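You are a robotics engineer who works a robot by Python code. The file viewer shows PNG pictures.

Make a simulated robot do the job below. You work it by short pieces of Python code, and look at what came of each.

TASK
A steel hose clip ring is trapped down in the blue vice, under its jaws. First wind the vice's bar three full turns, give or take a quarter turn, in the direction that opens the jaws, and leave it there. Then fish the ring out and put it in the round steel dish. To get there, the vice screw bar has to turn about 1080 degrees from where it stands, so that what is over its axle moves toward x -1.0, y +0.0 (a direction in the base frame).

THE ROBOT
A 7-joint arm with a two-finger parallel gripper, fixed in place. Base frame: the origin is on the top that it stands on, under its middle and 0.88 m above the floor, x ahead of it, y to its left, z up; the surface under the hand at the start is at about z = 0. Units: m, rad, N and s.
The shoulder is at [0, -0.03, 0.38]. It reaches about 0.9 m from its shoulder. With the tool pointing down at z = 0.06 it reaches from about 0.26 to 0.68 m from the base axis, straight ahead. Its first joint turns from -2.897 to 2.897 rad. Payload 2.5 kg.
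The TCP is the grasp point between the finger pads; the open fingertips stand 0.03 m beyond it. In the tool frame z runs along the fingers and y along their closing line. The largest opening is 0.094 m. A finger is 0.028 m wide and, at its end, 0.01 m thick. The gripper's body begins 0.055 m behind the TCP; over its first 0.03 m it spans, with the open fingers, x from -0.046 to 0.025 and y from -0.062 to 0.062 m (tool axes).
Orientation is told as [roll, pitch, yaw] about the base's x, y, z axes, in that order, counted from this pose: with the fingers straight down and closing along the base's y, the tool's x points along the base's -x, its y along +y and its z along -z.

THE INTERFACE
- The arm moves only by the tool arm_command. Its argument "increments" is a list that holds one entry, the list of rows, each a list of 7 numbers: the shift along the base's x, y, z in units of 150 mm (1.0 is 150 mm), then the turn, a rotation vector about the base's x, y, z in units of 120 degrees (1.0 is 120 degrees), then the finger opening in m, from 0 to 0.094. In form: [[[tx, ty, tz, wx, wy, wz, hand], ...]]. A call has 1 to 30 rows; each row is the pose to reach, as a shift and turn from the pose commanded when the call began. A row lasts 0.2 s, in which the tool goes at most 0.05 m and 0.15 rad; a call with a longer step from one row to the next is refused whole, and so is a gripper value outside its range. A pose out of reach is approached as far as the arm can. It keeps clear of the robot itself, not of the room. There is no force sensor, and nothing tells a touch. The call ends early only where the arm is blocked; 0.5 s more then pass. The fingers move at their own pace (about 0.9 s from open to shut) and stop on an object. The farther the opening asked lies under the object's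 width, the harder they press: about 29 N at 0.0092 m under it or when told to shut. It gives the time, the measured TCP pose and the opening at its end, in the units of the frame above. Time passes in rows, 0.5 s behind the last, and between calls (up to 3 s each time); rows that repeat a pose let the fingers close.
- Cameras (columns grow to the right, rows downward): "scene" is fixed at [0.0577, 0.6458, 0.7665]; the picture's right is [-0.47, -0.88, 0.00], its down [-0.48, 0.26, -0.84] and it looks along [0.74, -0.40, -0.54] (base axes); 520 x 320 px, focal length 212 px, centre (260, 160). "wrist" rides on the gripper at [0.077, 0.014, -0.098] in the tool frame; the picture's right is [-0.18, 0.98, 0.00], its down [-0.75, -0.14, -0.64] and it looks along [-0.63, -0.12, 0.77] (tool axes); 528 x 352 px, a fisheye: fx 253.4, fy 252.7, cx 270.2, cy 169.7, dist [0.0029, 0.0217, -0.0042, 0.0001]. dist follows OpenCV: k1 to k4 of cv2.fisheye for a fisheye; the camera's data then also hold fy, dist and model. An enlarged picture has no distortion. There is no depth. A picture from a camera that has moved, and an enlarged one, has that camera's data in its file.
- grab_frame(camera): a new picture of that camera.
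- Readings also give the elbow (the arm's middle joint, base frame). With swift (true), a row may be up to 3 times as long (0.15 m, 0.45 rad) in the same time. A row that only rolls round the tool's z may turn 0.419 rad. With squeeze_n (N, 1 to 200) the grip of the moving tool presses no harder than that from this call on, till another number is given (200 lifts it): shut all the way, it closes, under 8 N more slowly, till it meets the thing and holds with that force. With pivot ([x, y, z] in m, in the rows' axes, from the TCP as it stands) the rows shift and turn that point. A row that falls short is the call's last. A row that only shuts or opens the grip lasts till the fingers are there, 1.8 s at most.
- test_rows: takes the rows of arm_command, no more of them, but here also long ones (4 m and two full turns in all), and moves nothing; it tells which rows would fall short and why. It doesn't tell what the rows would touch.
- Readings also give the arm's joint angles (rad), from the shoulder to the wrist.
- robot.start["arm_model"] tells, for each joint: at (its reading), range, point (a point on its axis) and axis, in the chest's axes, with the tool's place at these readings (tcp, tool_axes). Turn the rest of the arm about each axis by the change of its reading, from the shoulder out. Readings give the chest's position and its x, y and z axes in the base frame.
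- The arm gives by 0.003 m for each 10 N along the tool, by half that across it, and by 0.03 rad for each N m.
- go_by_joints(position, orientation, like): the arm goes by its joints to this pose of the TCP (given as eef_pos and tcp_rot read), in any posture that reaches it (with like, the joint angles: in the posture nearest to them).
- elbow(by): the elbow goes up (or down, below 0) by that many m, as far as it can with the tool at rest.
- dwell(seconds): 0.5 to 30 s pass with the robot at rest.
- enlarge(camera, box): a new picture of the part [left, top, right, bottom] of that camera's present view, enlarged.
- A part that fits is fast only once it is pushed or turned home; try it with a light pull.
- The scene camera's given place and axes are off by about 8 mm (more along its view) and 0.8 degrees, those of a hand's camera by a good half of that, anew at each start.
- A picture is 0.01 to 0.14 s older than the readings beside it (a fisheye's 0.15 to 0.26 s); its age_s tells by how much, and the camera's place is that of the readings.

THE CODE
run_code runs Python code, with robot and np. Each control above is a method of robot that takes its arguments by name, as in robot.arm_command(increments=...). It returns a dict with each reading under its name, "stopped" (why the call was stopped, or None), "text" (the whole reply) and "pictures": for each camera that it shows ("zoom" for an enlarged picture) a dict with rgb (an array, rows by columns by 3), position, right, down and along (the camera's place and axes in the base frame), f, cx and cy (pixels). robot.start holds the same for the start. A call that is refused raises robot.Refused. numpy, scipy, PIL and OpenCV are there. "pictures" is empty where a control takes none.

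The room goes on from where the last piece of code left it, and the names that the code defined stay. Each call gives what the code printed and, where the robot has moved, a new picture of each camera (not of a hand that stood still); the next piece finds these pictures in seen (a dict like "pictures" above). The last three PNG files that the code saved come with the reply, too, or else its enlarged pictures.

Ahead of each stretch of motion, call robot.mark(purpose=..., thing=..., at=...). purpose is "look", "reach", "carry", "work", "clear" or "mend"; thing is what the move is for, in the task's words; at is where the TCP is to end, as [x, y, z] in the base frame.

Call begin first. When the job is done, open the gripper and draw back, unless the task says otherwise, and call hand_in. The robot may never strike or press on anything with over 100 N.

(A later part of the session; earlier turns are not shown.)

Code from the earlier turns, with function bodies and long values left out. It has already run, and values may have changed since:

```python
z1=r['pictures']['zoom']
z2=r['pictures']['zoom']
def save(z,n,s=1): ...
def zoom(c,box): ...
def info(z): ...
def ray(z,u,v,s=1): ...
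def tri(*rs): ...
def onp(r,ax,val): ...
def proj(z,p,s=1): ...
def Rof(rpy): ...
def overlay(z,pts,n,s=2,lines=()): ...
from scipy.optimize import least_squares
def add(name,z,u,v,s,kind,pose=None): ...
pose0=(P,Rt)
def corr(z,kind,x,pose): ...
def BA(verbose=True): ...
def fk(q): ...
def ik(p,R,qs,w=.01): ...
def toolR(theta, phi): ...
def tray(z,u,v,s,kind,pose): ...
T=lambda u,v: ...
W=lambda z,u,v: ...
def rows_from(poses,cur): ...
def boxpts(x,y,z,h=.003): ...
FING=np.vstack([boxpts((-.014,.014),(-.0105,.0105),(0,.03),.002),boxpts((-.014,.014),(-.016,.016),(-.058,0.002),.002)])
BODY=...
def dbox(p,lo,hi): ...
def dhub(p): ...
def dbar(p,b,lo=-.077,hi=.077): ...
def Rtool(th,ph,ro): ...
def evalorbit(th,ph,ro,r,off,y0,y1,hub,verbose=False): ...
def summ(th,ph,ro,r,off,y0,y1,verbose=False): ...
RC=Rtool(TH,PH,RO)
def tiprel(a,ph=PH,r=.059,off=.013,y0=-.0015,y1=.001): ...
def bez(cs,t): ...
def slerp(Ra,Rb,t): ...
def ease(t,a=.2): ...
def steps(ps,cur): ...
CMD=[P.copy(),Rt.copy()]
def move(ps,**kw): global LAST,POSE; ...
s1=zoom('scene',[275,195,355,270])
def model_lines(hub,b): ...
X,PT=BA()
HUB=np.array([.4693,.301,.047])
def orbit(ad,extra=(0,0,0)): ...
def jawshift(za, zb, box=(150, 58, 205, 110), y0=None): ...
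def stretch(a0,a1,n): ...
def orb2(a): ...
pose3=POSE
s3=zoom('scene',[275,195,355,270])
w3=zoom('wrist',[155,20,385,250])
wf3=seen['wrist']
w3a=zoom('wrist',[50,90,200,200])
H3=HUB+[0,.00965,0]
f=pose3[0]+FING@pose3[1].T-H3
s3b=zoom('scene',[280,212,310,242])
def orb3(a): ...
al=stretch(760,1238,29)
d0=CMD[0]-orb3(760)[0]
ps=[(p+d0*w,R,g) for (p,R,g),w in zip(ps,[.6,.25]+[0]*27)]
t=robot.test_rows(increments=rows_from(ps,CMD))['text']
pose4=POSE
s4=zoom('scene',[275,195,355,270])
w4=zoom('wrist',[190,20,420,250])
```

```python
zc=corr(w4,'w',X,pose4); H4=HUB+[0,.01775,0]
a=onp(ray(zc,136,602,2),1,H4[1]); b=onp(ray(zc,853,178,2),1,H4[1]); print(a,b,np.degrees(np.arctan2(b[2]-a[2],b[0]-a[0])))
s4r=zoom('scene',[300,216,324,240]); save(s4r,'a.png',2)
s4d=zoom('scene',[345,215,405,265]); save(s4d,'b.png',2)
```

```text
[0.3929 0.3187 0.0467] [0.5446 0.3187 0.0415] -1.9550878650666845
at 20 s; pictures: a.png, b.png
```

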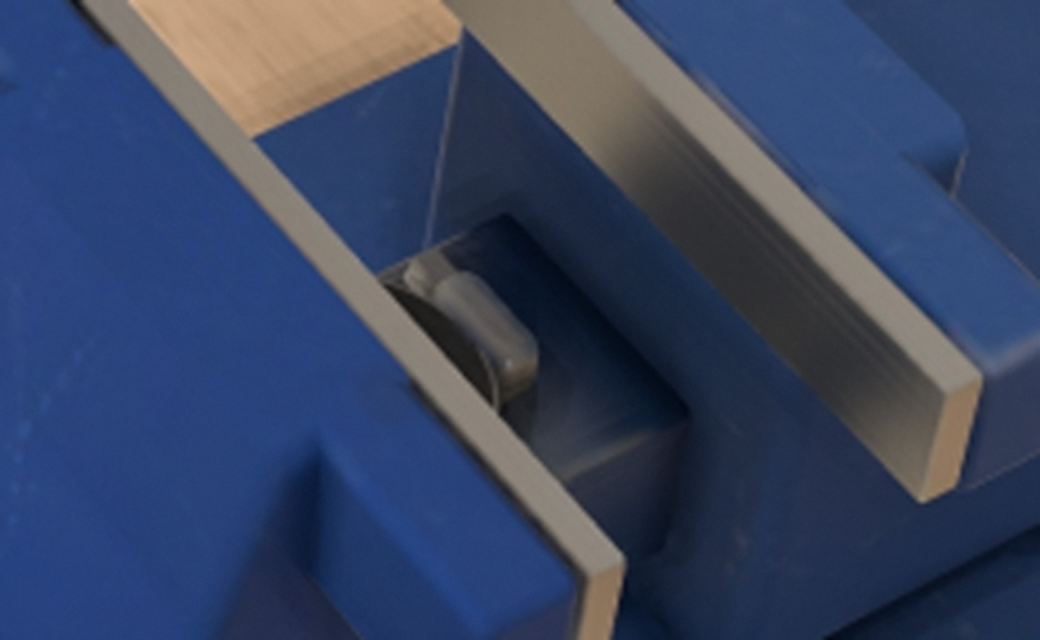

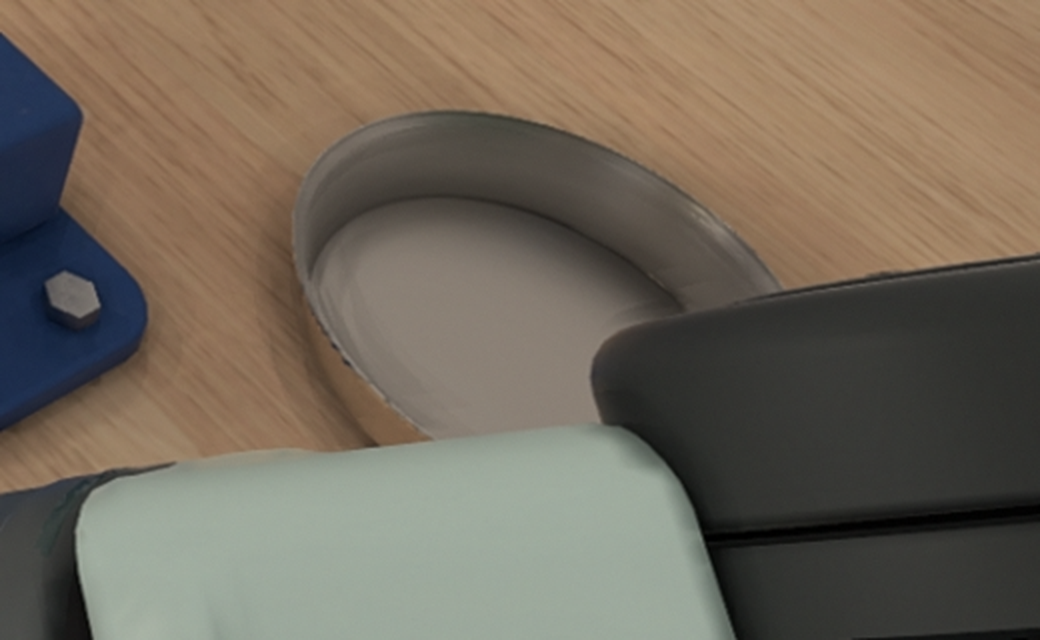

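```python
zc=corr(s4r,'s',X,None)
for y in(.173,.176,.179,.182):
    print(onp(ray(zc,507,213,2),1,y),onp(ray(zc,690,408,2),1,y),onp(ray(zc,464,30,2),1,y))
for zt in(.07,.075):
    print([onp(ray(zc,*p,2),2,zt) for p in[(388,283),(440,308),(480,352),(497,400),(420,262),(525,350)]])
# dish rim
rim_s=[(374,170),(385,148),(417,138),(470,150),(510,185),(400,222),(440,248),(480,255)]
rim_w=[(122,249),(160,265),(176,310),(160,362),(125,395),(88,404),(52,375),(46,335),(62,290),(92,260)]
def circ_res(x):
    r=[]
    for z,L in((corr(z1,'s',X,None),rim_s),(corr(z2,'w',X,pose0),rim_w)):
        for p in L:
            q=onp(ray(z,*p),2,x[2]); r.append(np.hypot(q[0]-x[0],q[1]-x[1])-x[3])
    return r
s=least_squares(circ_res,[.31,0,.03,.08]); print('dish',s.x,np.round(s.fun,4)); DISH=s.x
RD=Rof([0,0,-np.pi/2]); print(RD)
G0=np.array([.4693,.212,.185])
N=14
path=[(bez([CMD[0],CMD[0]+[-.012,.016,.05],[.43,.29,.225],G0],ease(i/N,.25)),slerp(RC,RD,ease(min(1,max(0,(i-1)/(N-1))),.2)),.072*min(1,max(0,(i-3)/6))) for i in range(1,N+1)]
print(steps(path,CMD))
def grip_pts(g):
    out=[BODY,boxpts((.055,.105),(-.015,.04),(-.13,-.09),.008)]
    for s in(-1,1):
        out+=[boxpts((-.014,.014),(g/2,g/2+.0105),(0,.03))*[1,s,1],boxpts((-.014,.014),(g/2,g/2+.016),(-.058,0))*[1,s,1]]
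    return np.vstack(out)
for p,R,g in path:
    A=p+grip_pts(g)@R.T
    print(p,round(dbox(A,np.array([.395,.06,0]),np.array([.543,.27,.127])).min(),3),round(dbox(A,np.array([.43,.06,0]),np.array([.51,.30,.1])).min(),3),round(dbar(A-H4,0)[0].min(),3))
print(robot.test_rows(increments=rows_from(path+[(G0-[0,0,.1],RD,.07)],CMD))['text'])
```

```text
[0.4958 0.173  0.0529] [0.4526 0.173  0.0534] [0.5113 0.173  0.0797]
[0.493  0.176  0.0575] [0.4501 0.176  0.058 ] [0.5083 0.176  0.0842]
[0.4902 0.179  0.0621] [0.4475 0.179  0.0626] [0.5054 0.179  0.0886]
[0.4874 0.182  0.0667] [0.445  0.182  0.0672] [0.5025 0.182  0.093 ]
[array([0.4834, 0.2088, 0.07  ]), array([0.4758, 0.2049, 0.07  ]), array([0.4665, 0.2048, 0.07  ]), array([0.4583, 0.2082, 0.07  ]), array([0.4842, 0.202 , 0.07  ]), array([0.4635, 0.1986, 0.07  ])]
[array([0.4803, 0.2119, 0.075 ]), array([0.4728, 0.208 , 0.075 ]), array([0.4635, 0.2079, 0.075 ]), array([0.4554, 0.2113, 0.075 ]), array([0.4812, 0.2051, 0.075 ]), array([0.4606, 0.2017, 0.075 ])]
dish [ 0.3204 -0.0184  0.0387  0.0759] [-0.0005 -0.0003  0.0002  0.0039  0.0009  0.001   0.0026  0.0011 -0.0014
 -0.002   0.0001  0.0006 -0.0017 -0.0009 -0.0014 -0.0003 -0.0005 -0.0015]
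[[-0.  1.  0.]
 [ 1.  0.  0.]
 [ 0.  0. -1.]]
(np.float64(0.021746769594578833), 0.08630522047663512)
[0.4079 0.3341 0.0792] 0.033 0.008 -0.002
[0.4068 0.3355 0.0857] 0.034 0.01 0.004
[0.406  0.3361 0.0973] 0.035 0.011 0.014
[0.4066 0.334  0.114 ] 0.033 0.01 0.027
[0.4092 0.3284 0.1318] 0.028 0.019 0.04
[0.4136 0.3196 0.1491] 0.02 0.03 0.056
[0.4196 0.308  0.1648] 0.013 0.037 0.071
[0.427  0.2938 0.1781] 0.017 0.047 0.087
[0.4356 0.2774 0.188 ] 0.023 0.055 0.101
[0.4452 0.259  0.1936] 0.029 0.059 0.116
[0.4552 0.2397 0.1938] 0.032 0.06 0.127
[0.4629 0.2246 0.1903] 0.031 0.058 0.133
[0.4677 0.2152 0.1866] 0.029 0.056 0.137
[0.4693 0.212  0.185 ] 0.028 0.055 0.138
every row is in reach
at 20 s; pictures: scene, wrist
```

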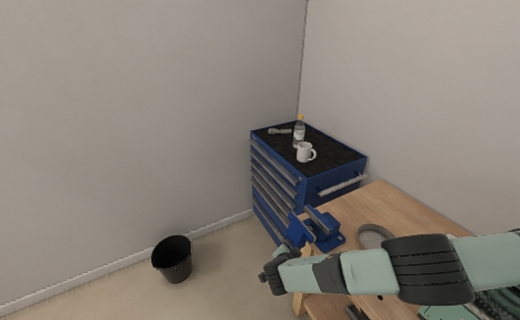

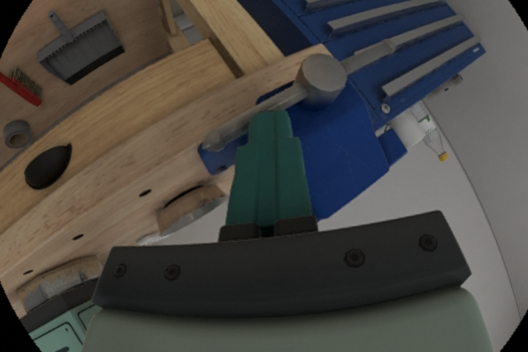

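```python
G0=np.array([.4693,.210,.185])
path=[(bez([CMD[0],CMD[0]+[-.012,.018,.06],[.43,.295,.235],G0],ease(i/N,.25)),slerp(RC,RD,ease(min(1,max(0,(i-1)/(N-1))),.2)),.072*min(1,max(0,(i-3)/6))) for i in range(1,N+1)]
robot.mark(purpose='reach',thing='the steel hose clip ring',at=[float(v) for v in G0])
r=move(path); pose5=POSE
w5=zoom('wrist',[200,40,340,180]); save(w5,'a.png',2)
s5=zoom('scene',[275,185,355,260]); save(s5,'b.png',2)
```

```text
clock: 23.6
eef_pos: [0.4707, 0.2115, 0.1865]
tcp_rot: [0.002, -0.007, -1.568]
grip_width: 0.0715
joint angles: [-0.538, 0.796, -0.091, 1.627, 0.089, 0.724, 1.974]
elbow: [0.2464, 0.1172, 0.6083]
joints allow a turn about the tool's z of: [1.745, -5.76]
chest position: [0.0004, 0.0002, 0.3796]
chest axes: [[1.0, 0.0, 0.0], [0.0, 1.0, 0.0], [0.0, 0.0, 1.0]]
stopped None err [0.0014 0.0015 0.0015] [-0.007  -0.002   0.0028]
at 24 s; pictures: scene, wrist, a.png, b.png
```

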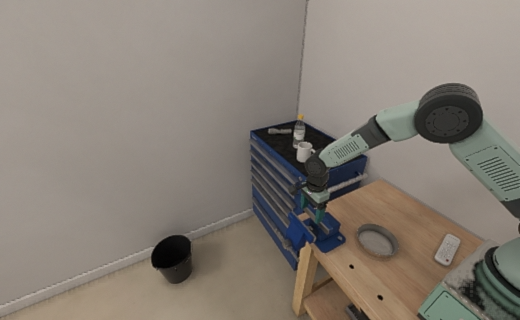

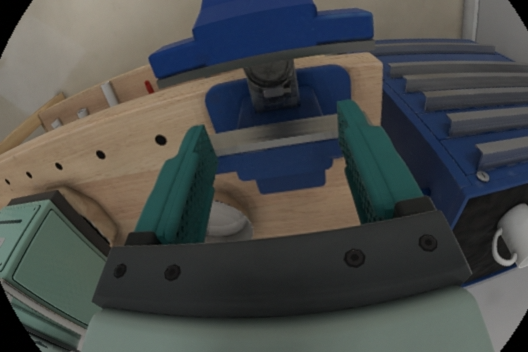

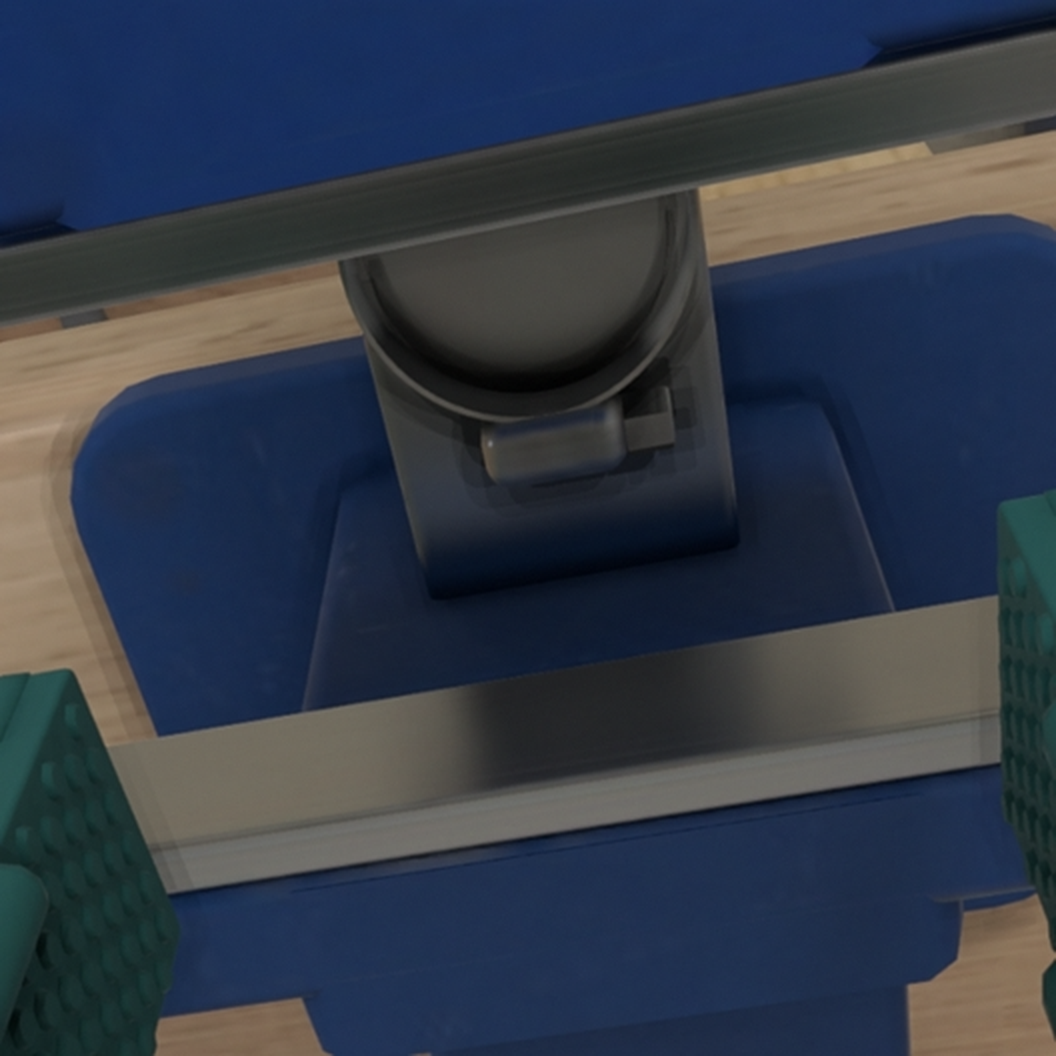

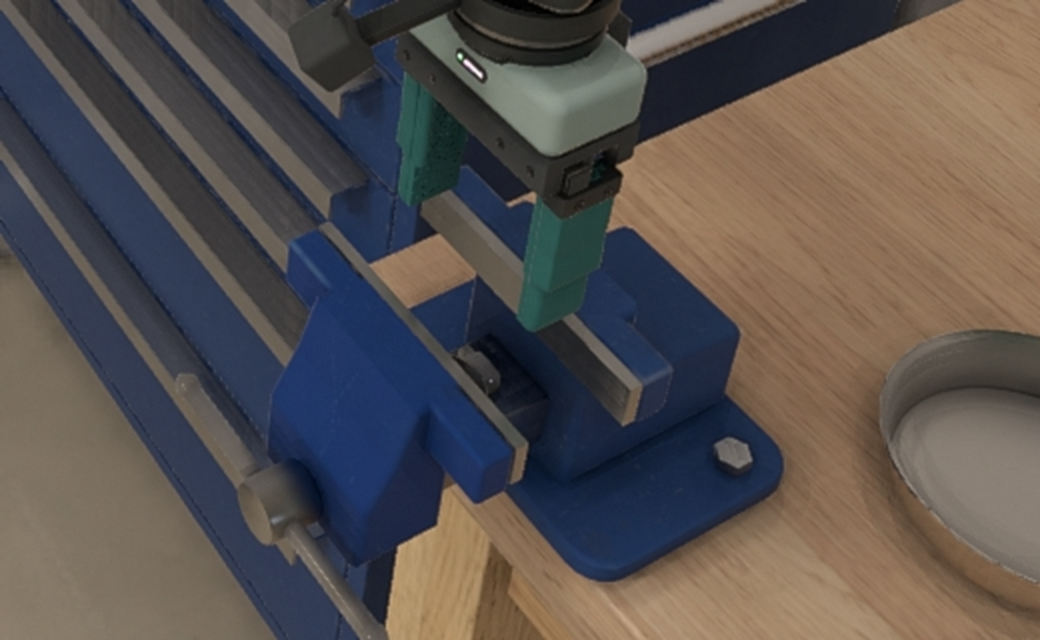

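```python
w5r=zoom('wrist',[238,50,304,116]); save(w5r,'a.png',2)
w5j=zoom('wrist',[140,0,390,200]); save(w5j,'b.png',2)
add('slideF',s4r,507,213,2,'s'); add('slideF',w5,739,545,2,'w',pose5)
add('slideN',s4r,690,408,2,'s'); add('slideN',w5,431,600,2,'w',pose5)
wf5=seen['wrist']
add('hole1',wf5,161,140,1,'w',pose5); add('hole2',wf5,101,155,1,'w',pose5)
X,PT=BA()
zc=corr(w5,'w',X,pose5)
print('mov inner top',[onp(ray(zc,*p,2),2,.1262) for p in[(0,325),(340,260),(700,188),(1055,116)]])
print('fix inner top',[onp(ray(zc,*p,2),2,.1262) for p in[(160,851),(990,716)]])
for zt in(.071,.074,.077):
    Q=np.array([onp(ray(zc,*p,2),2,zt) for p in[(343,275),(365,335),(420,392),(500,419),(560,412),(630,380),(680,318),(696,250),(692,205)]])
    s=least_squares(lambda x:np.hypot(Q[:,0]-x[0],Q[:,1]-x[1])-x[2],[.47,.23,.02]);print(zt,s.x,abs(s.fun).max(),[onp(ray(zc,*p,2),2,zt-.003) for p in[(495,484),(620,469),(675,443)]])
```

```text
cost 52.9046143504636 52 [-0.0024 -0.0042  0.0058  0.0124 -0.0043  0.0056 -0.     -0.0018  0.0055
  0.0024 -0.01    0.0087  0.002   0.0078]
bar tip [0.3856 0.3008 0.0466] [0.0005 0.0009 0.0004]
bolt [0.4021 0.0966 0.0221] [0.0006 0.0009 0.0008]
fix far in [0.541  0.1871 0.1254] [0.0007 0.0008 0.0009]
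fix near in [0.3982 0.187  0.1259] [0.0006 0.0008 0.0007]
hole1 [ 0.2989  0.1366 -0.0007] [0.0009 0.0009 0.0008]
hole2 [ 0.1782  0.1368 -0.0001] [0.001  0.001  0.0007]
hubfront [0.4691 0.3115 0.0467] [0.0007 0.0013 0.0008]
knobF [0.5444 0.3016 0.0475] [0.0011 0.0013 0.0007]
knobN [0.3939 0.3005 0.0463] [0.0005 0.0009 0.0004]
mov far in [0.54   0.2267 0.1262] [0.0006 0.0009 0.0007]
mov far out [0.5402 0.2326 0.1258] [0.0007 0.0009 0.0008]
mov near bot [0.3979 0.2264 0.1026] [0.0006 0.0009 0.0007]
mov near in [0.3975 0.2277 0.1264] [0.0006 0.0009 0.0006]
mov near out [0.398  0.2322 0.1257] [0.0006 0.0009 0.0007]
slideF [0.4921 0.1772 0.0588] [0.0005 0.0009 0.0017]
slideN [0.4485 0.1781 0.0607] [0.0004 0.0008 0.0012]
mov inner top [array([0.4279, 0.2451, 0.1262]), array([0.4586, 0.2448, 0.1262]), array([0.4897, 0.2447, 0.1262]), array([0.5188, 0.2447, 0.1262])]
fix inner top [array([0.4229, 0.1877, 0.1262]), array([0.5128, 0.1879, 0.1262])]
0.071 [0.4703 0.2261 0.0209] 0.00038333055250559106 [array([0.4616, 0.1966, 0.068 ]), array([0.4778, 0.1955, 0.068 ]), array([0.4852, 0.1976, 0.068 ])]
0.074 [0.4705 0.227  0.0206] 0.0003777449202179914 [array([0.4619, 0.1979, 0.071 ]), array([0.4779, 0.1969, 0.071 ]), array([0.4852, 0.1989, 0.071 ])]
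0.077 [0.4706 0.2279 0.0203] 0.00037216000088651294 [array([0.4622, 0.1992, 0.074 ]), array([0.478 , 0.1982, 0.074 ]), array([0.4852, 0.2002, 0.074 ])]
at 24 s; pictures: a.png, b.png
```

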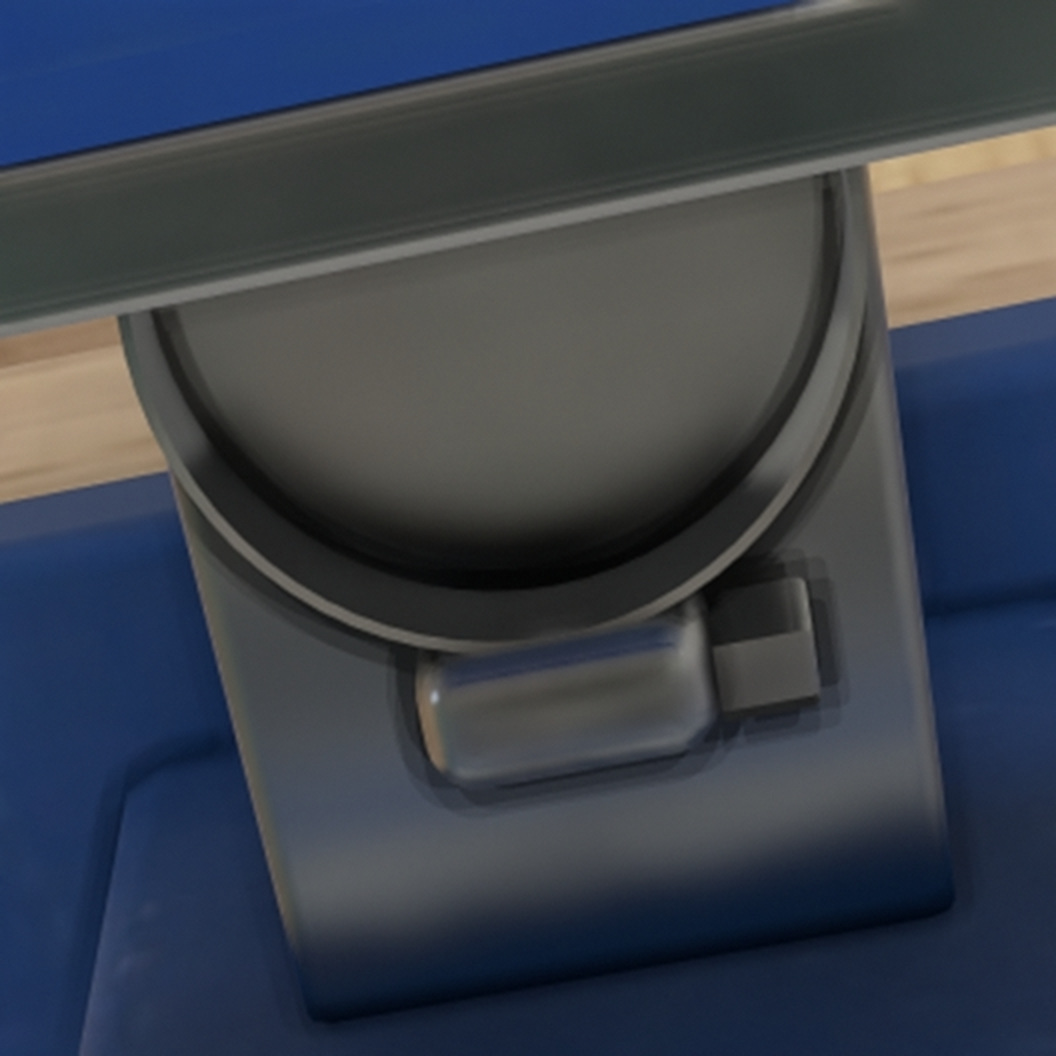

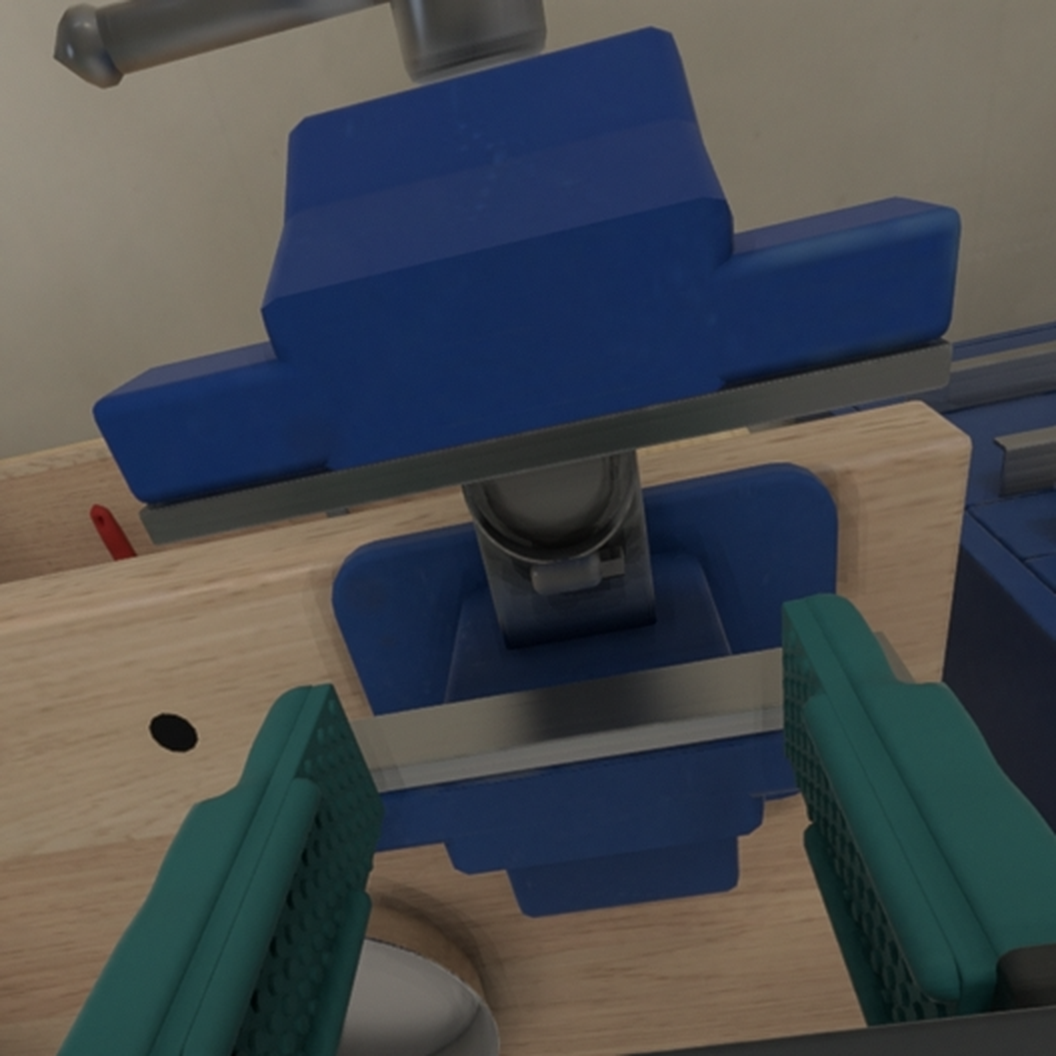

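```python
G1=np.array([.4700,.2232,.0925])
N=9
path=[(bez([CMD[0],[.47,.2215,.165],[.47,.2232,.135],G1],ease(i/N,.3)),RD,.072-.012*min(1,i/5)) for i in range(1,N+1)]
path+=[(G1,RD,.060),(G1,RD,0)]
print([p.round(4) for p,_,_ in path])
robot.mark(purpose='reach',thing='the steel hose clip ring',at=[float(v) for v in G1])
r=move(path,squeeze_n=16); pose6=POSE
w6=zoom('wrist',[170,40,370,240]); save(w6,'a.png',2)
s6=zoom('scene',[295,208,331,244]); save(s6,'b.png',2)
```

```text
[array([0.4694, 0.211 , 0.1832]), array([0.4695, 0.2137, 0.1775]), array([0.4697, 0.2172, 0.1672]), array([0.4699, 0.2199, 0.1543]), array([0.4699, 0.2217, 0.1397]), array([0.47  , 0.2227, 0.1234]), array([0.47  , 0.2231, 0.107 ]), array([0.47  , 0.2232, 0.0962]), array([0.47  , 0.2232, 0.0925]), array([0.47  , 0.2232, 0.0925]), array([0.47  , 0.2232, 0.0925])]
clock: 27.1
eef_pos: [0.4709, 0.2233, 0.0916]
tcp_rot: [0.003, 0.0, -1.567]
grip_width: 0.041
joint angles: [-0.531, 0.991, -0.054, 1.574, 0.08, 0.576, 2.0]
elbow: [0.2833, 0.1338, 0.549]
joints allow a turn about the tool's z of: [1.745, -5.76]
chest position: [0.0004, 0.0002, 0.3796]
chest axes: [[1.0, 0.0, 0.0], [0.0, 1.0, 0.0], [0.0, 0.0, 1.0]]
stopped None err [ 0.0009  0.0001 -0.0009] [ 0.     -0.003   0.0038]
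at 27 s; pictures: scene, wrist, a.png, b.png
```

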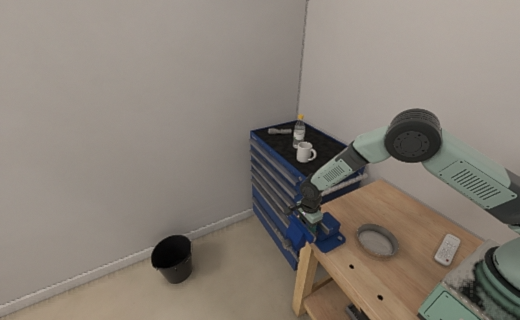

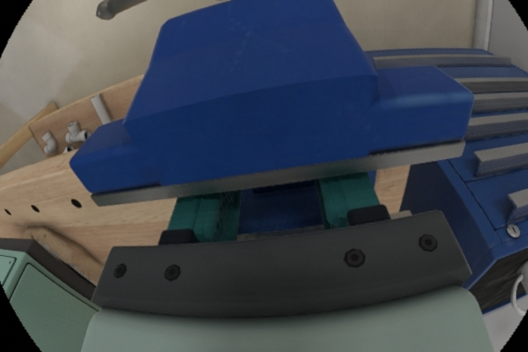

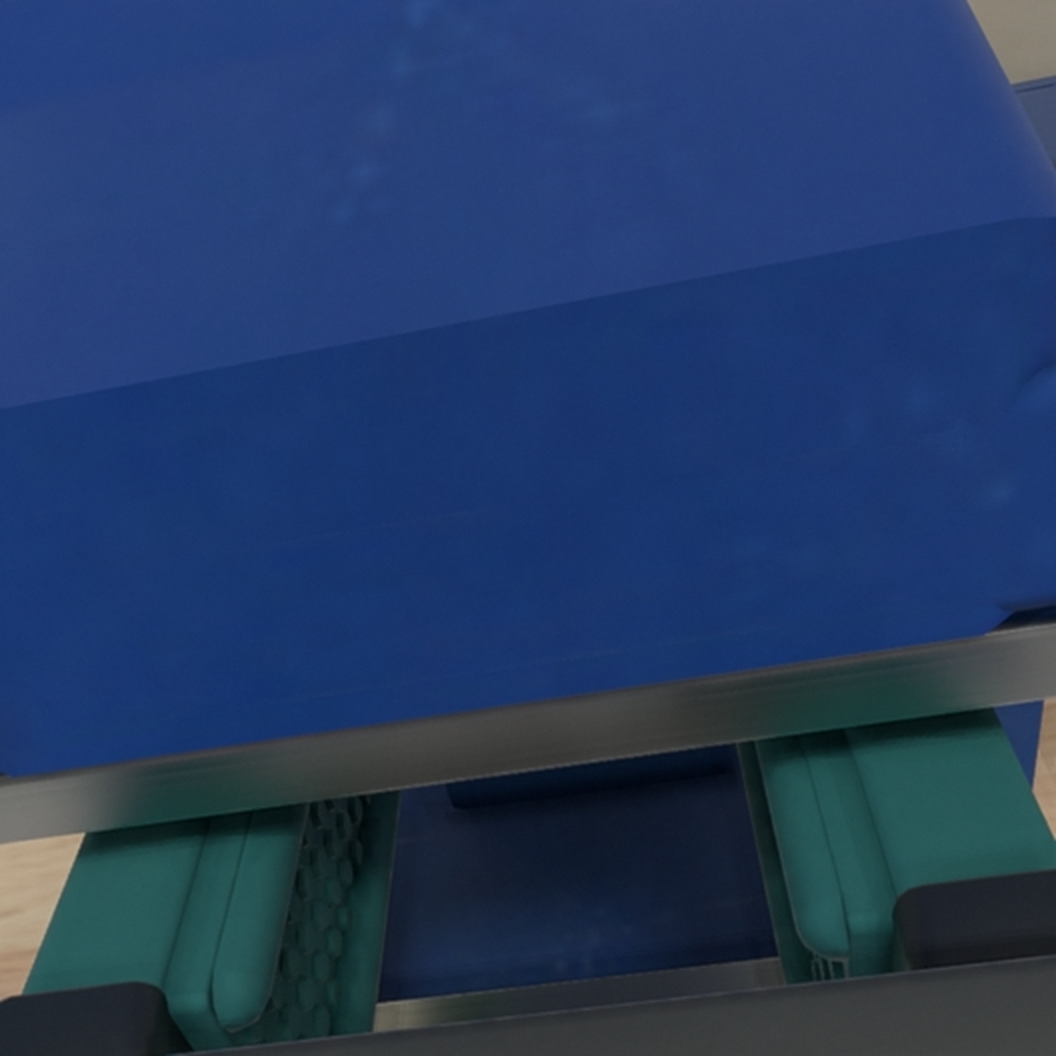

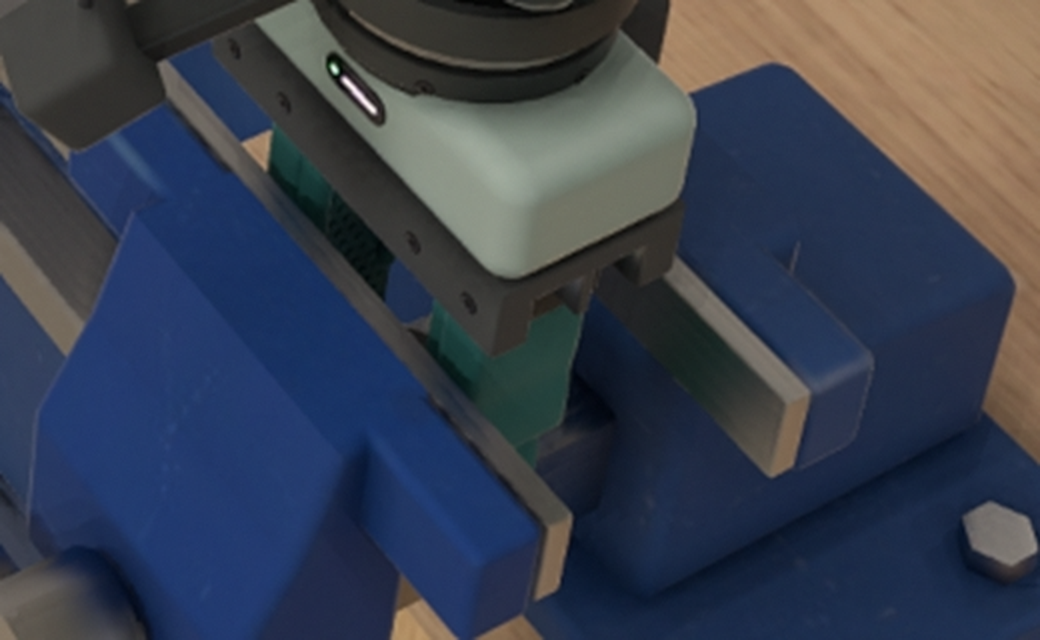

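```python
zc=corr(w6,'w',X,pose6)
print('mov inner top',[onp(ray(zc,*p,2),2,.1262) for p in[(0,843),(400,789),(740,743),(1055,699)]])
G2=np.array([.4700,.2178,.115])
path=[(np.array([.47,.2228,.096]),RD,0),(np.array([.47,.2205,.104]),RD,0),(np.array([.47,.2183,.111]),RD,0),(G2,RD,0)]
robot.mark(purpose='carry',thing='the steel hose clip ring',at=[float(v) for v in G2])
r=move(path); pose7=POSE
w7=zoom('wrist',[170,40,370,240]); save(w7,'a.png',2)
s7=zoom('scene',[295,208,331,244]); save(s7,'b.png',2)
```

```text
mov inner top [array([0.4315, 0.2438, 0.1262]), array([0.4627, 0.2437, 0.1262]), array([0.4873, 0.2436, 0.1262]), array([0.5085, 0.2437, 0.1262])]
clock: 28.2
eef_pos: [0.4694, 0.219, 0.1159]
tcp_rot: [0.003, 0.0, -1.567]
grip_width: 0.041
joint angles: [-0.529, 0.937, -0.058, 1.602, 0.082, 0.604, 1.995]
elbow: [0.2749, 0.1291, 0.5671]
joints allow a turn about the tool's z of: [1.745, -5.934]
chest position: [0.0004, 0.0002, 0.3796]
chest axes: [[1.0, 0.0, 0.0], [0.0, 1.0, 0.0], [0.0, 0.0, 1.0]]
stopped None err [-0.0006  0.0012  0.0009] [ 0.     -0.003   0.0038]
at 28 s; pictures: scene, wrist, a.png, b.png
```

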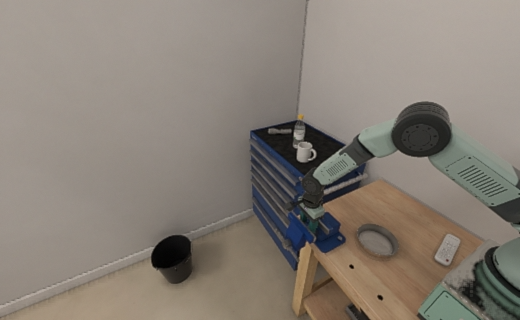

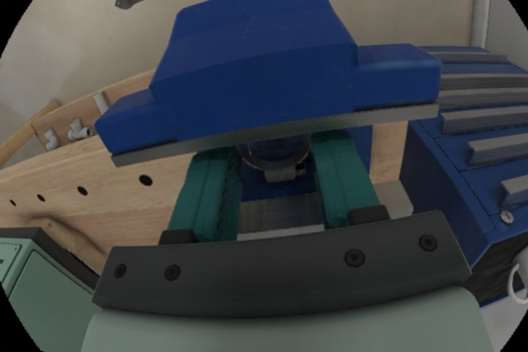

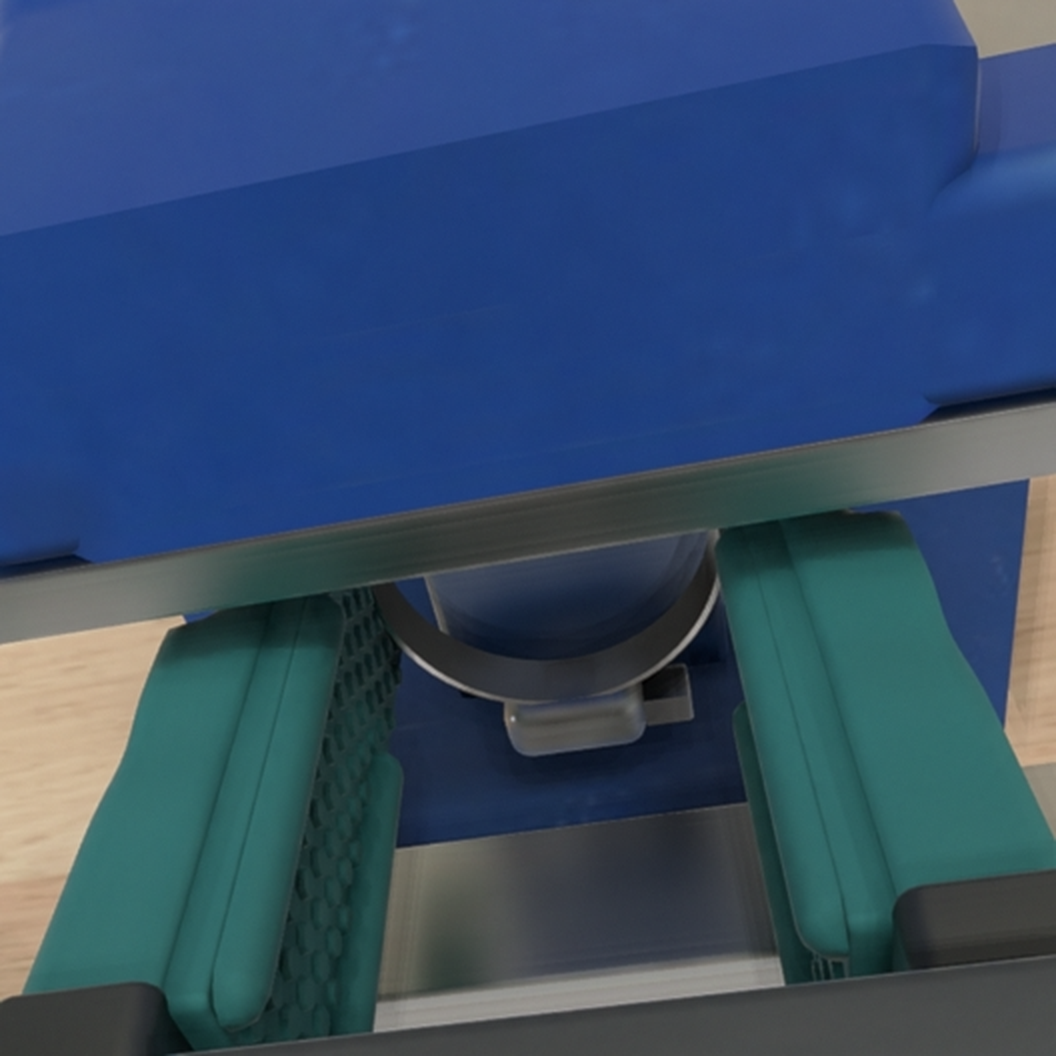

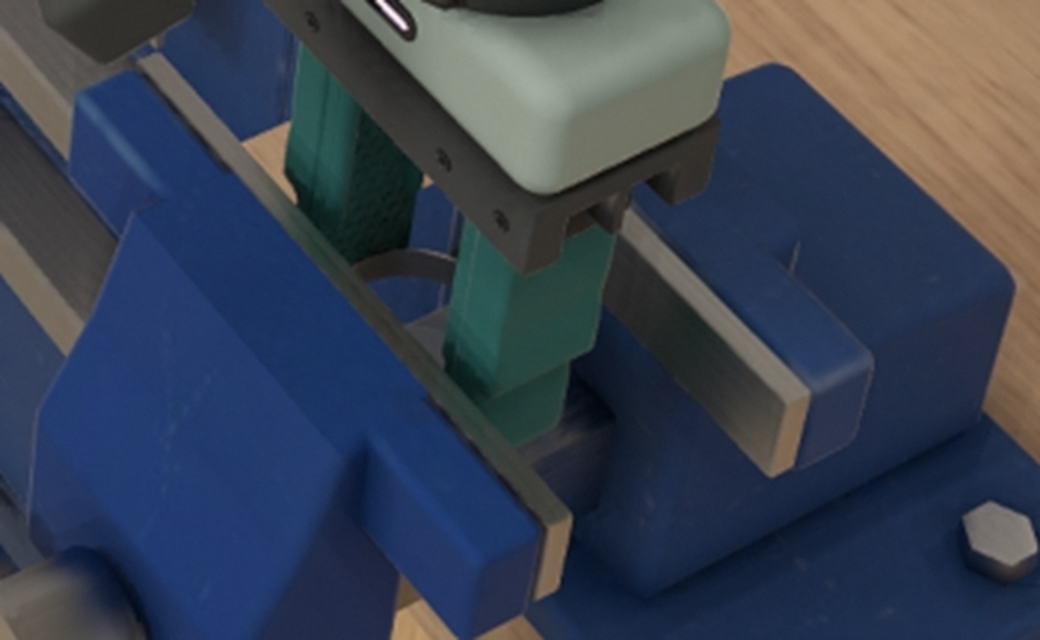

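```python
zc=corr(w7,'w',X,pose7); z5=corr(w5,'w',X,pose5); z6=corr(w6,'w',X,pose6)
for zt in(.1245,.1255,.1262,.127):
    print(zt,'mov',onp(ray(z5,520,222,2),2,zt)[1].round(4),onp(ray(z6,570,766,2),2,zt)[1].round(4),onp(ray(zc,560,555,2),2,zt)[1].round(4),'fix',onp(ray(z5,575,784,2),2,zt)[1].round(4),onp(ray(zc,580,976,2),2,zt)[1].round(4))
print('fix bottom',tri(ray(z5,575,670,2),ray(zc,570,825,2)), [onp(ray(zz,*p,2),2,.1026)[1] for zz,p in((z5,(575,670)),(zc,(570,825)))])
for zt in(.093,.0945,.096,.0975):
    Q=np.array([onp(ray(zc,*p,2),2,zt) for p in[(375,600),(400,648),(450,686),(520,703),(600,696),(660,668),(700,625),(719,580)]])
    s=least_squares(lambda x:np.hypot(Q[:,0]-x[0],Q[:,1]-x[1])-x[2],[.47,.23,.02]);print(zt,s.x,abs(s.fun).max().round(4),[onp(ray(zc,*p,2),2,zt-.0015)[1].round(4) for p in[(530,756),(635,741)]])
```

```text
0.1245 mov 0.2444 0.2421 0.2413 fix 0.1866 0.1815
0.1255 mov 0.2447 0.243 0.242 fix 0.1873 0.1828
0.1262 mov 0.2449 0.2437 0.2424 fix 0.1877 0.1838
0.127 mov 0.2451 0.2444 0.2429 fix 0.1883 0.1849
fix bottom (array([0.4689, 0.1922, 0.11  ]), [0.0014, 0.0014]) [np.float64(0.18764039027043478), np.float64(0.18460376278345467)]
0.093 [0.4692 0.2187 0.0213] 0.0003 [np.float64(0.1877), np.float64(0.1877)]
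0.0945 [0.4693 0.2198 0.021 ] 0.0003 [np.float64(0.1891), np.float64(0.1891)]
0.096 [0.4695 0.2208 0.0207] 0.0003 [np.float64(0.1905), np.float64(0.1905)]
0.0975 [0.4697 0.2218 0.0204] 0.0003 [np.float64(0.1919), np.float64(0.1919)]
at 28 s; pictures: none, as the robot has not moved
```

```python
r=robot.enlarge(camera='wrist',box=[220,110,330,250]); w8=r['pictures']['zoom']; info(w8); info(w7); print(r['text'])
zc8=corr(w8,'w',X,pose7)
L=[[np.array([x,y,z]) for x in(.44,.50)] for y,z in((.2448,.1262),(.1877,.1262),(.1877,.1026))]
overlay(zc8,[],'a.png',lines=L)
s8=zoom('scene',[303,215,321,233]); save(s8,'b.png',2)
```

```text
{'position': array([0.4839, 0.2962, 0.2139]), 'right': array([ 0.9834, -0.1812,  0.003 ]), 'down': array([-0.141 , -0.7546,  0.6408]), 'along': array([-0.1139, -0.6307, -0.7676]), 'f': 909.2, 'cx': 245.1, 'cy': 223.0, 'age_s': 0.173} (528, 528, 3)
{'position': array([0.4839, 0.2962, 0.2139]), 'right': array([ 0.9834, -0.1812,  0.003 ]), 'down': array([-0.141 , -0.7546,  0.6408]), 'along': array([-0.1139, -0.6307, -0.7676]), 'f': 576.5, 'cx': 264.4, 'cy': 348.6, 'age_s': 0.173} (528, 528, 3)
3.59 times; it has an f, cx and cy of its own
at 28 s; pictures: a.png, b.png
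```

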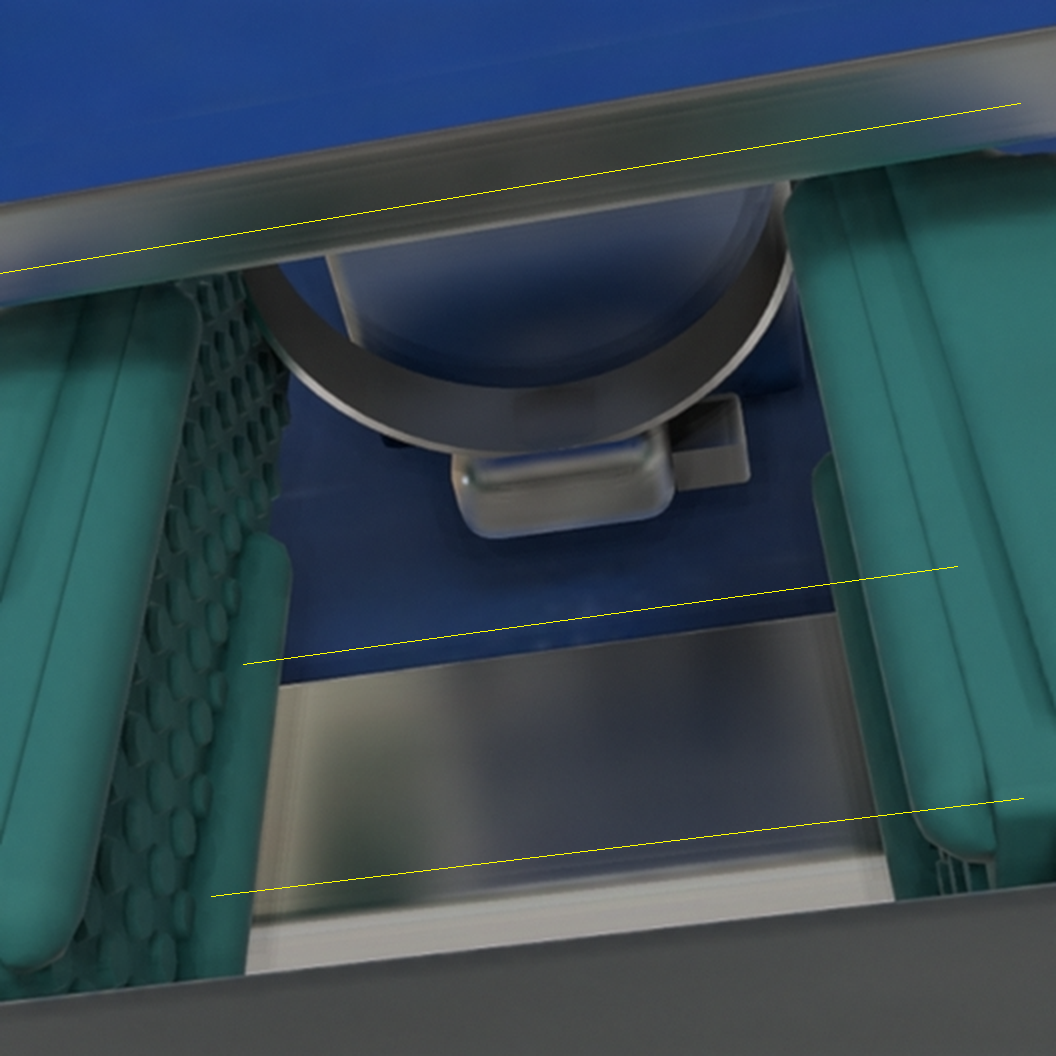

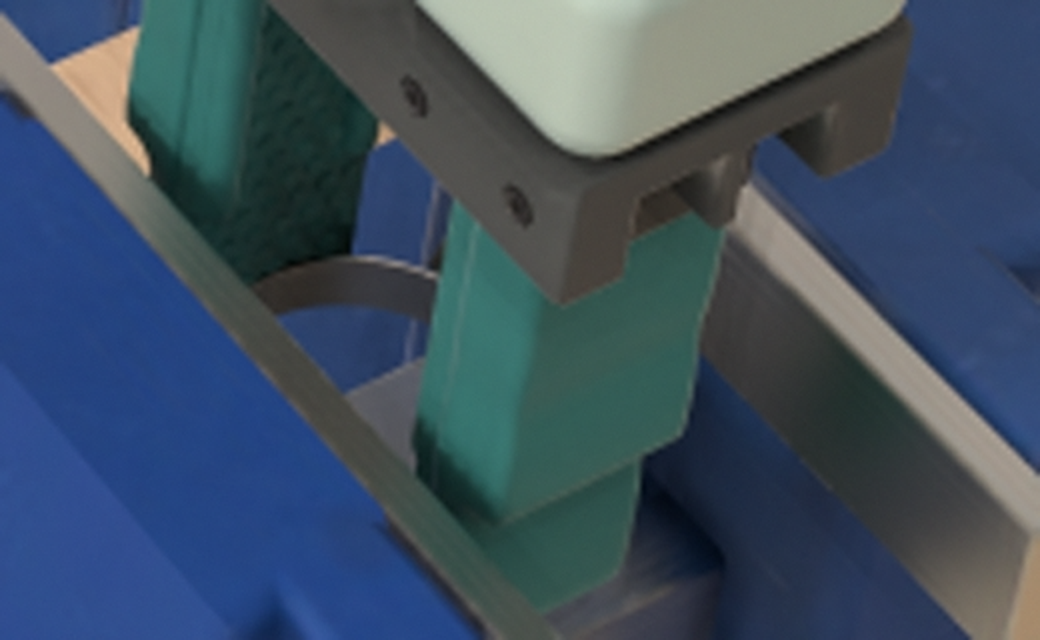

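```python
sd=zoom('scene',[350,218,405,265]); save(sd,'a.png',2)
s=least_squares(circ_res,[.31,0,.03,.08]); print('dish',s.x); DISH=s.x
def circ(c,r,z): return [np.array([c[0]+r*np.cos(t),c[1]+r*np.sin(t),z]) for t in np.linspace(0,2*np.pi,60)]
overlay(corr(sd,'s',X,None),[],'a.png',lines=[circ(DISH,DISH[3],DISH[2]),circ(DISH,.064,.003)])
overlay(corr(z2,'w',X,pose0),[],'b.png',lines=[circ(DISH,DISH[3],DISH[2]),circ(DISH,.064,.003)])
```

```text
dish [ 0.3203 -0.0185  0.0386  0.0759]
at 28 s; pictures: a.png, b.png
```

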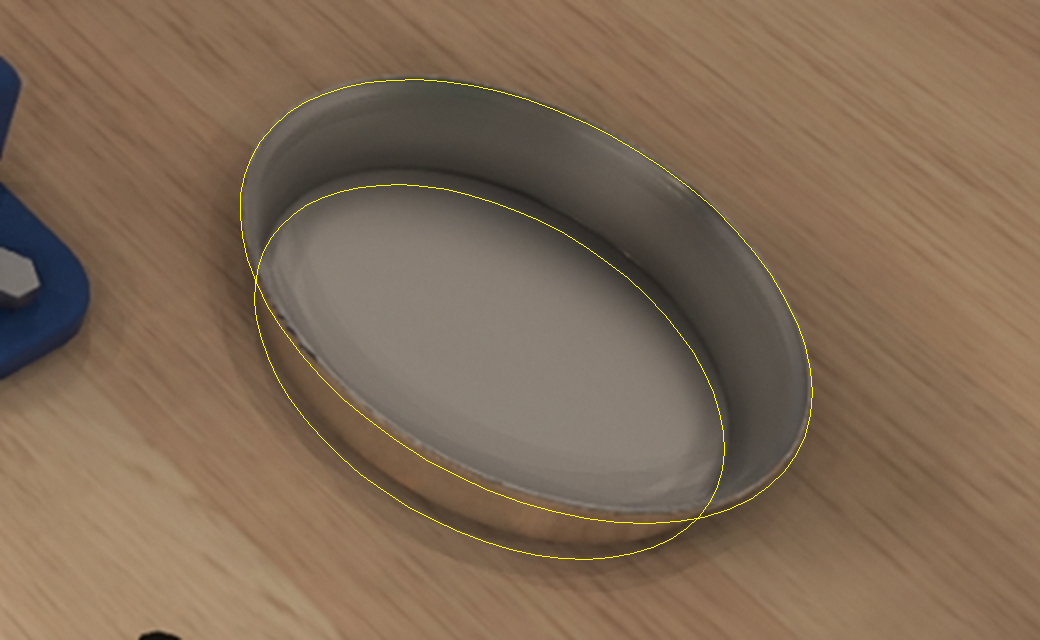

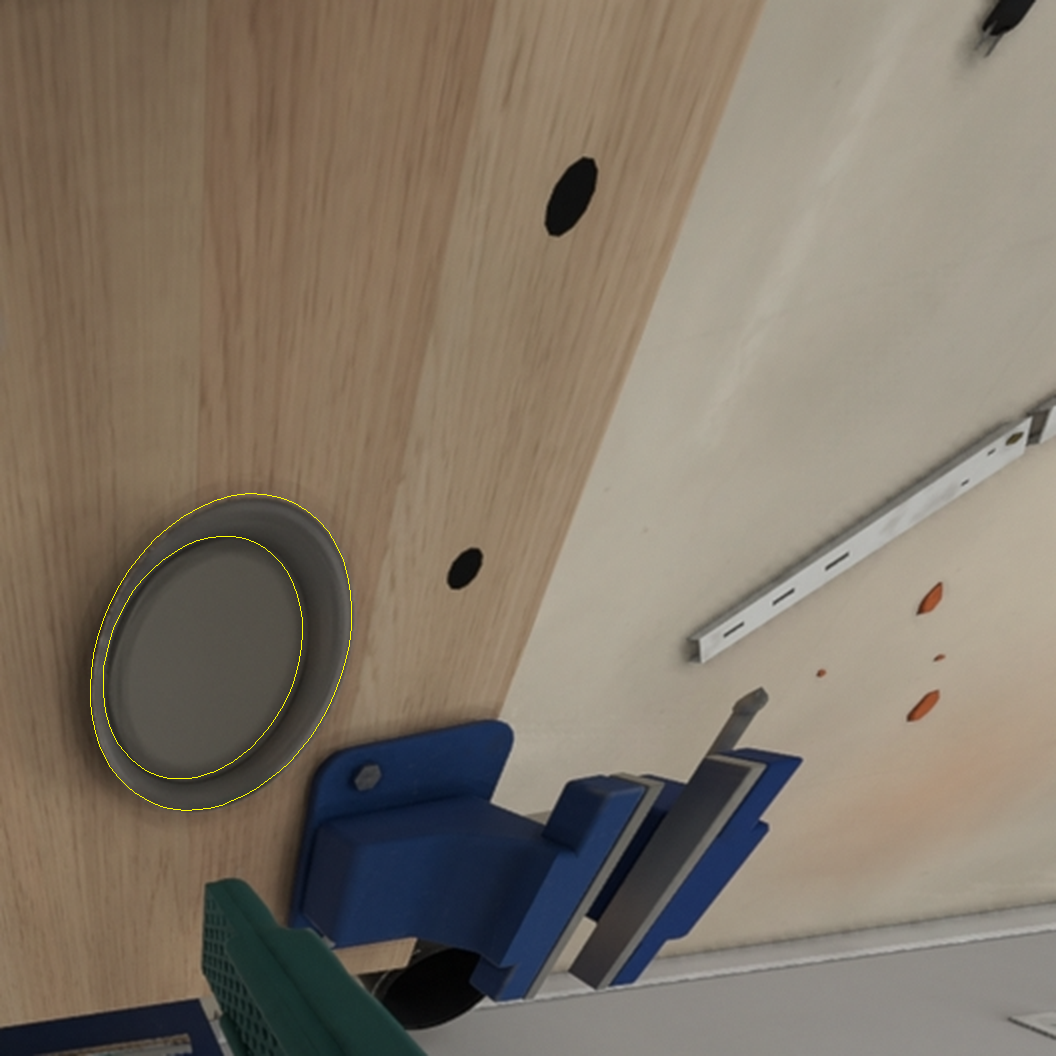

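```python
fs=[(300,194),(350,174),(420,168),(500,185),(580,222),(660,290),(715,370),(727,430)]
fw=[(225,544),(290,570),(304,640),(280,715),(230,768),(175,777),(122,740),(112,670),(150,583)]
def fres(x):
    r=[]
    for z,L in((corr(sd,'s',X,None),fs),(corr(z2,'w',X,pose0),fw)):
        for p in L:
            q=onp(ray(z,*p,2),2,x[2]); r.append(np.hypot(q[0]-x[0],q[1]-x[1])-x[3])
    return r
print(least_squares(fres,[.32,-.02,.005,.06]).x)
yl=.2163
D1=np.array([.320,-.019,.052])
path=[(np.array([.47,yl+.0002,.116]),RD,0),(np.array([.47,yl,.120]),RD,0)]+[(np.array([.47,yl,z]),RD,0) for z in(.127,.135,.144,.154,.165)]
cs=[[.47,yl,.165],[.47,yl,.245],[.32,-.019,.235],D1]
tt=np.linspace(0,1,400); B=np.array([bez(cs,t) for t in tt]); sl=np.r_[0,np.cumsum(np.linalg.norm(np.diff(B,axis=0),axis=1))]
w=np.array([13,16,21,27,32,34,34,34,33,30,26,21,15,9,4.]); ss=np.cumsum(w)/w.sum()*sl[-1]
path+=[(bez(cs,np.interp(s_,sl,tt)),RD,0) for s_ in ss]
HELD=np.vstack([grip_pts(.041),boxpts((-.029,.025),(-.021,.021),(.019,.032))])
for p,R,g in path[7:]:
    A=p+HELD@R.T
    print(p,round(dbox(A,np.array([.395,.14,.1]),np.array([.543,.1877,.128])).min(),3),round(dbox(A,np.array([.428,.06,0]),np.array([.51,.18,.11])).min(),3))
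print(steps(path,CMD)); t=robot.test_rows(increments=rows_from(path,CMD))['text']; print(t); assert 'every row' in t
robot.mark(purpose='carry',thing='the steel hose clip ring',at=[float(v) for v in D1])
r=move(path); pose9=POSE
w9=zoom('wrist',[130,10,410,260]); save(w9,'a.png',2)
s9=zoom('scene',[350,218,405,265]); save(s9,'b.png',2)
```

```text
[ 0.3209 -0.0182  0.0139  0.0613]
[0.4683 0.2136 0.179 ] 0.019 0.037
[0.4623 0.2042 0.1927] 0.033 0.051
[0.4513 0.187  0.2039] 0.044 0.062
[0.4356 0.1624 0.211 ] 0.051 0.069
[0.4165 0.1323 0.2124] 0.052 0.07
[0.3963 0.1007 0.2076] 0.05 0.067
[0.3768 0.0701 0.1969] 0.058 0.06
[0.3586 0.0415 0.1801] 0.078 0.056
[0.3431 0.0172 0.1574] 0.103 0.064
[ 0.3318 -0.0005  0.1315] 0.103 0.079
[ 0.3249 -0.0113  0.1055] 0.087 0.085
[ 0.3215 -0.0166  0.083 ] 0.076 0.08
[ 0.3203 -0.0185  0.0665] 0.07 0.078
[ 0.32   -0.019   0.0565] 0.067 0.077
[ 0.32  -0.019  0.052] 0.066 0.075
(np.float64(0.03784721255951229), 0.0)
every row is in reach
clock: 32.9
eef_pos: [0.3219, -0.0191, 0.0506]
tcp_rot: [0.003, 0.0, -1.567]
grip_width: 0.041
joint angles: [-0.024, 0.888, 0.009, 2.327, 0.096, -0.077, 1.501]
elbow: [0.3085, -0.0203, 0.5799]
joints allow a turn about the tool's z of: [2.967, -6.283]
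chest position: [0.0004, 0.0002, 0.3796]
chest axes: [[1.0, 0.0, 0.0], [0.0, 1.0, 0.0], [0.0, 0.0, 1.0]]
stopped None err [ 0.0019 -0.0001 -0.0014] [ 0.     -0.003   0.0038]
at 33 s; pictures: scene, wrist, a.png, b.png
```

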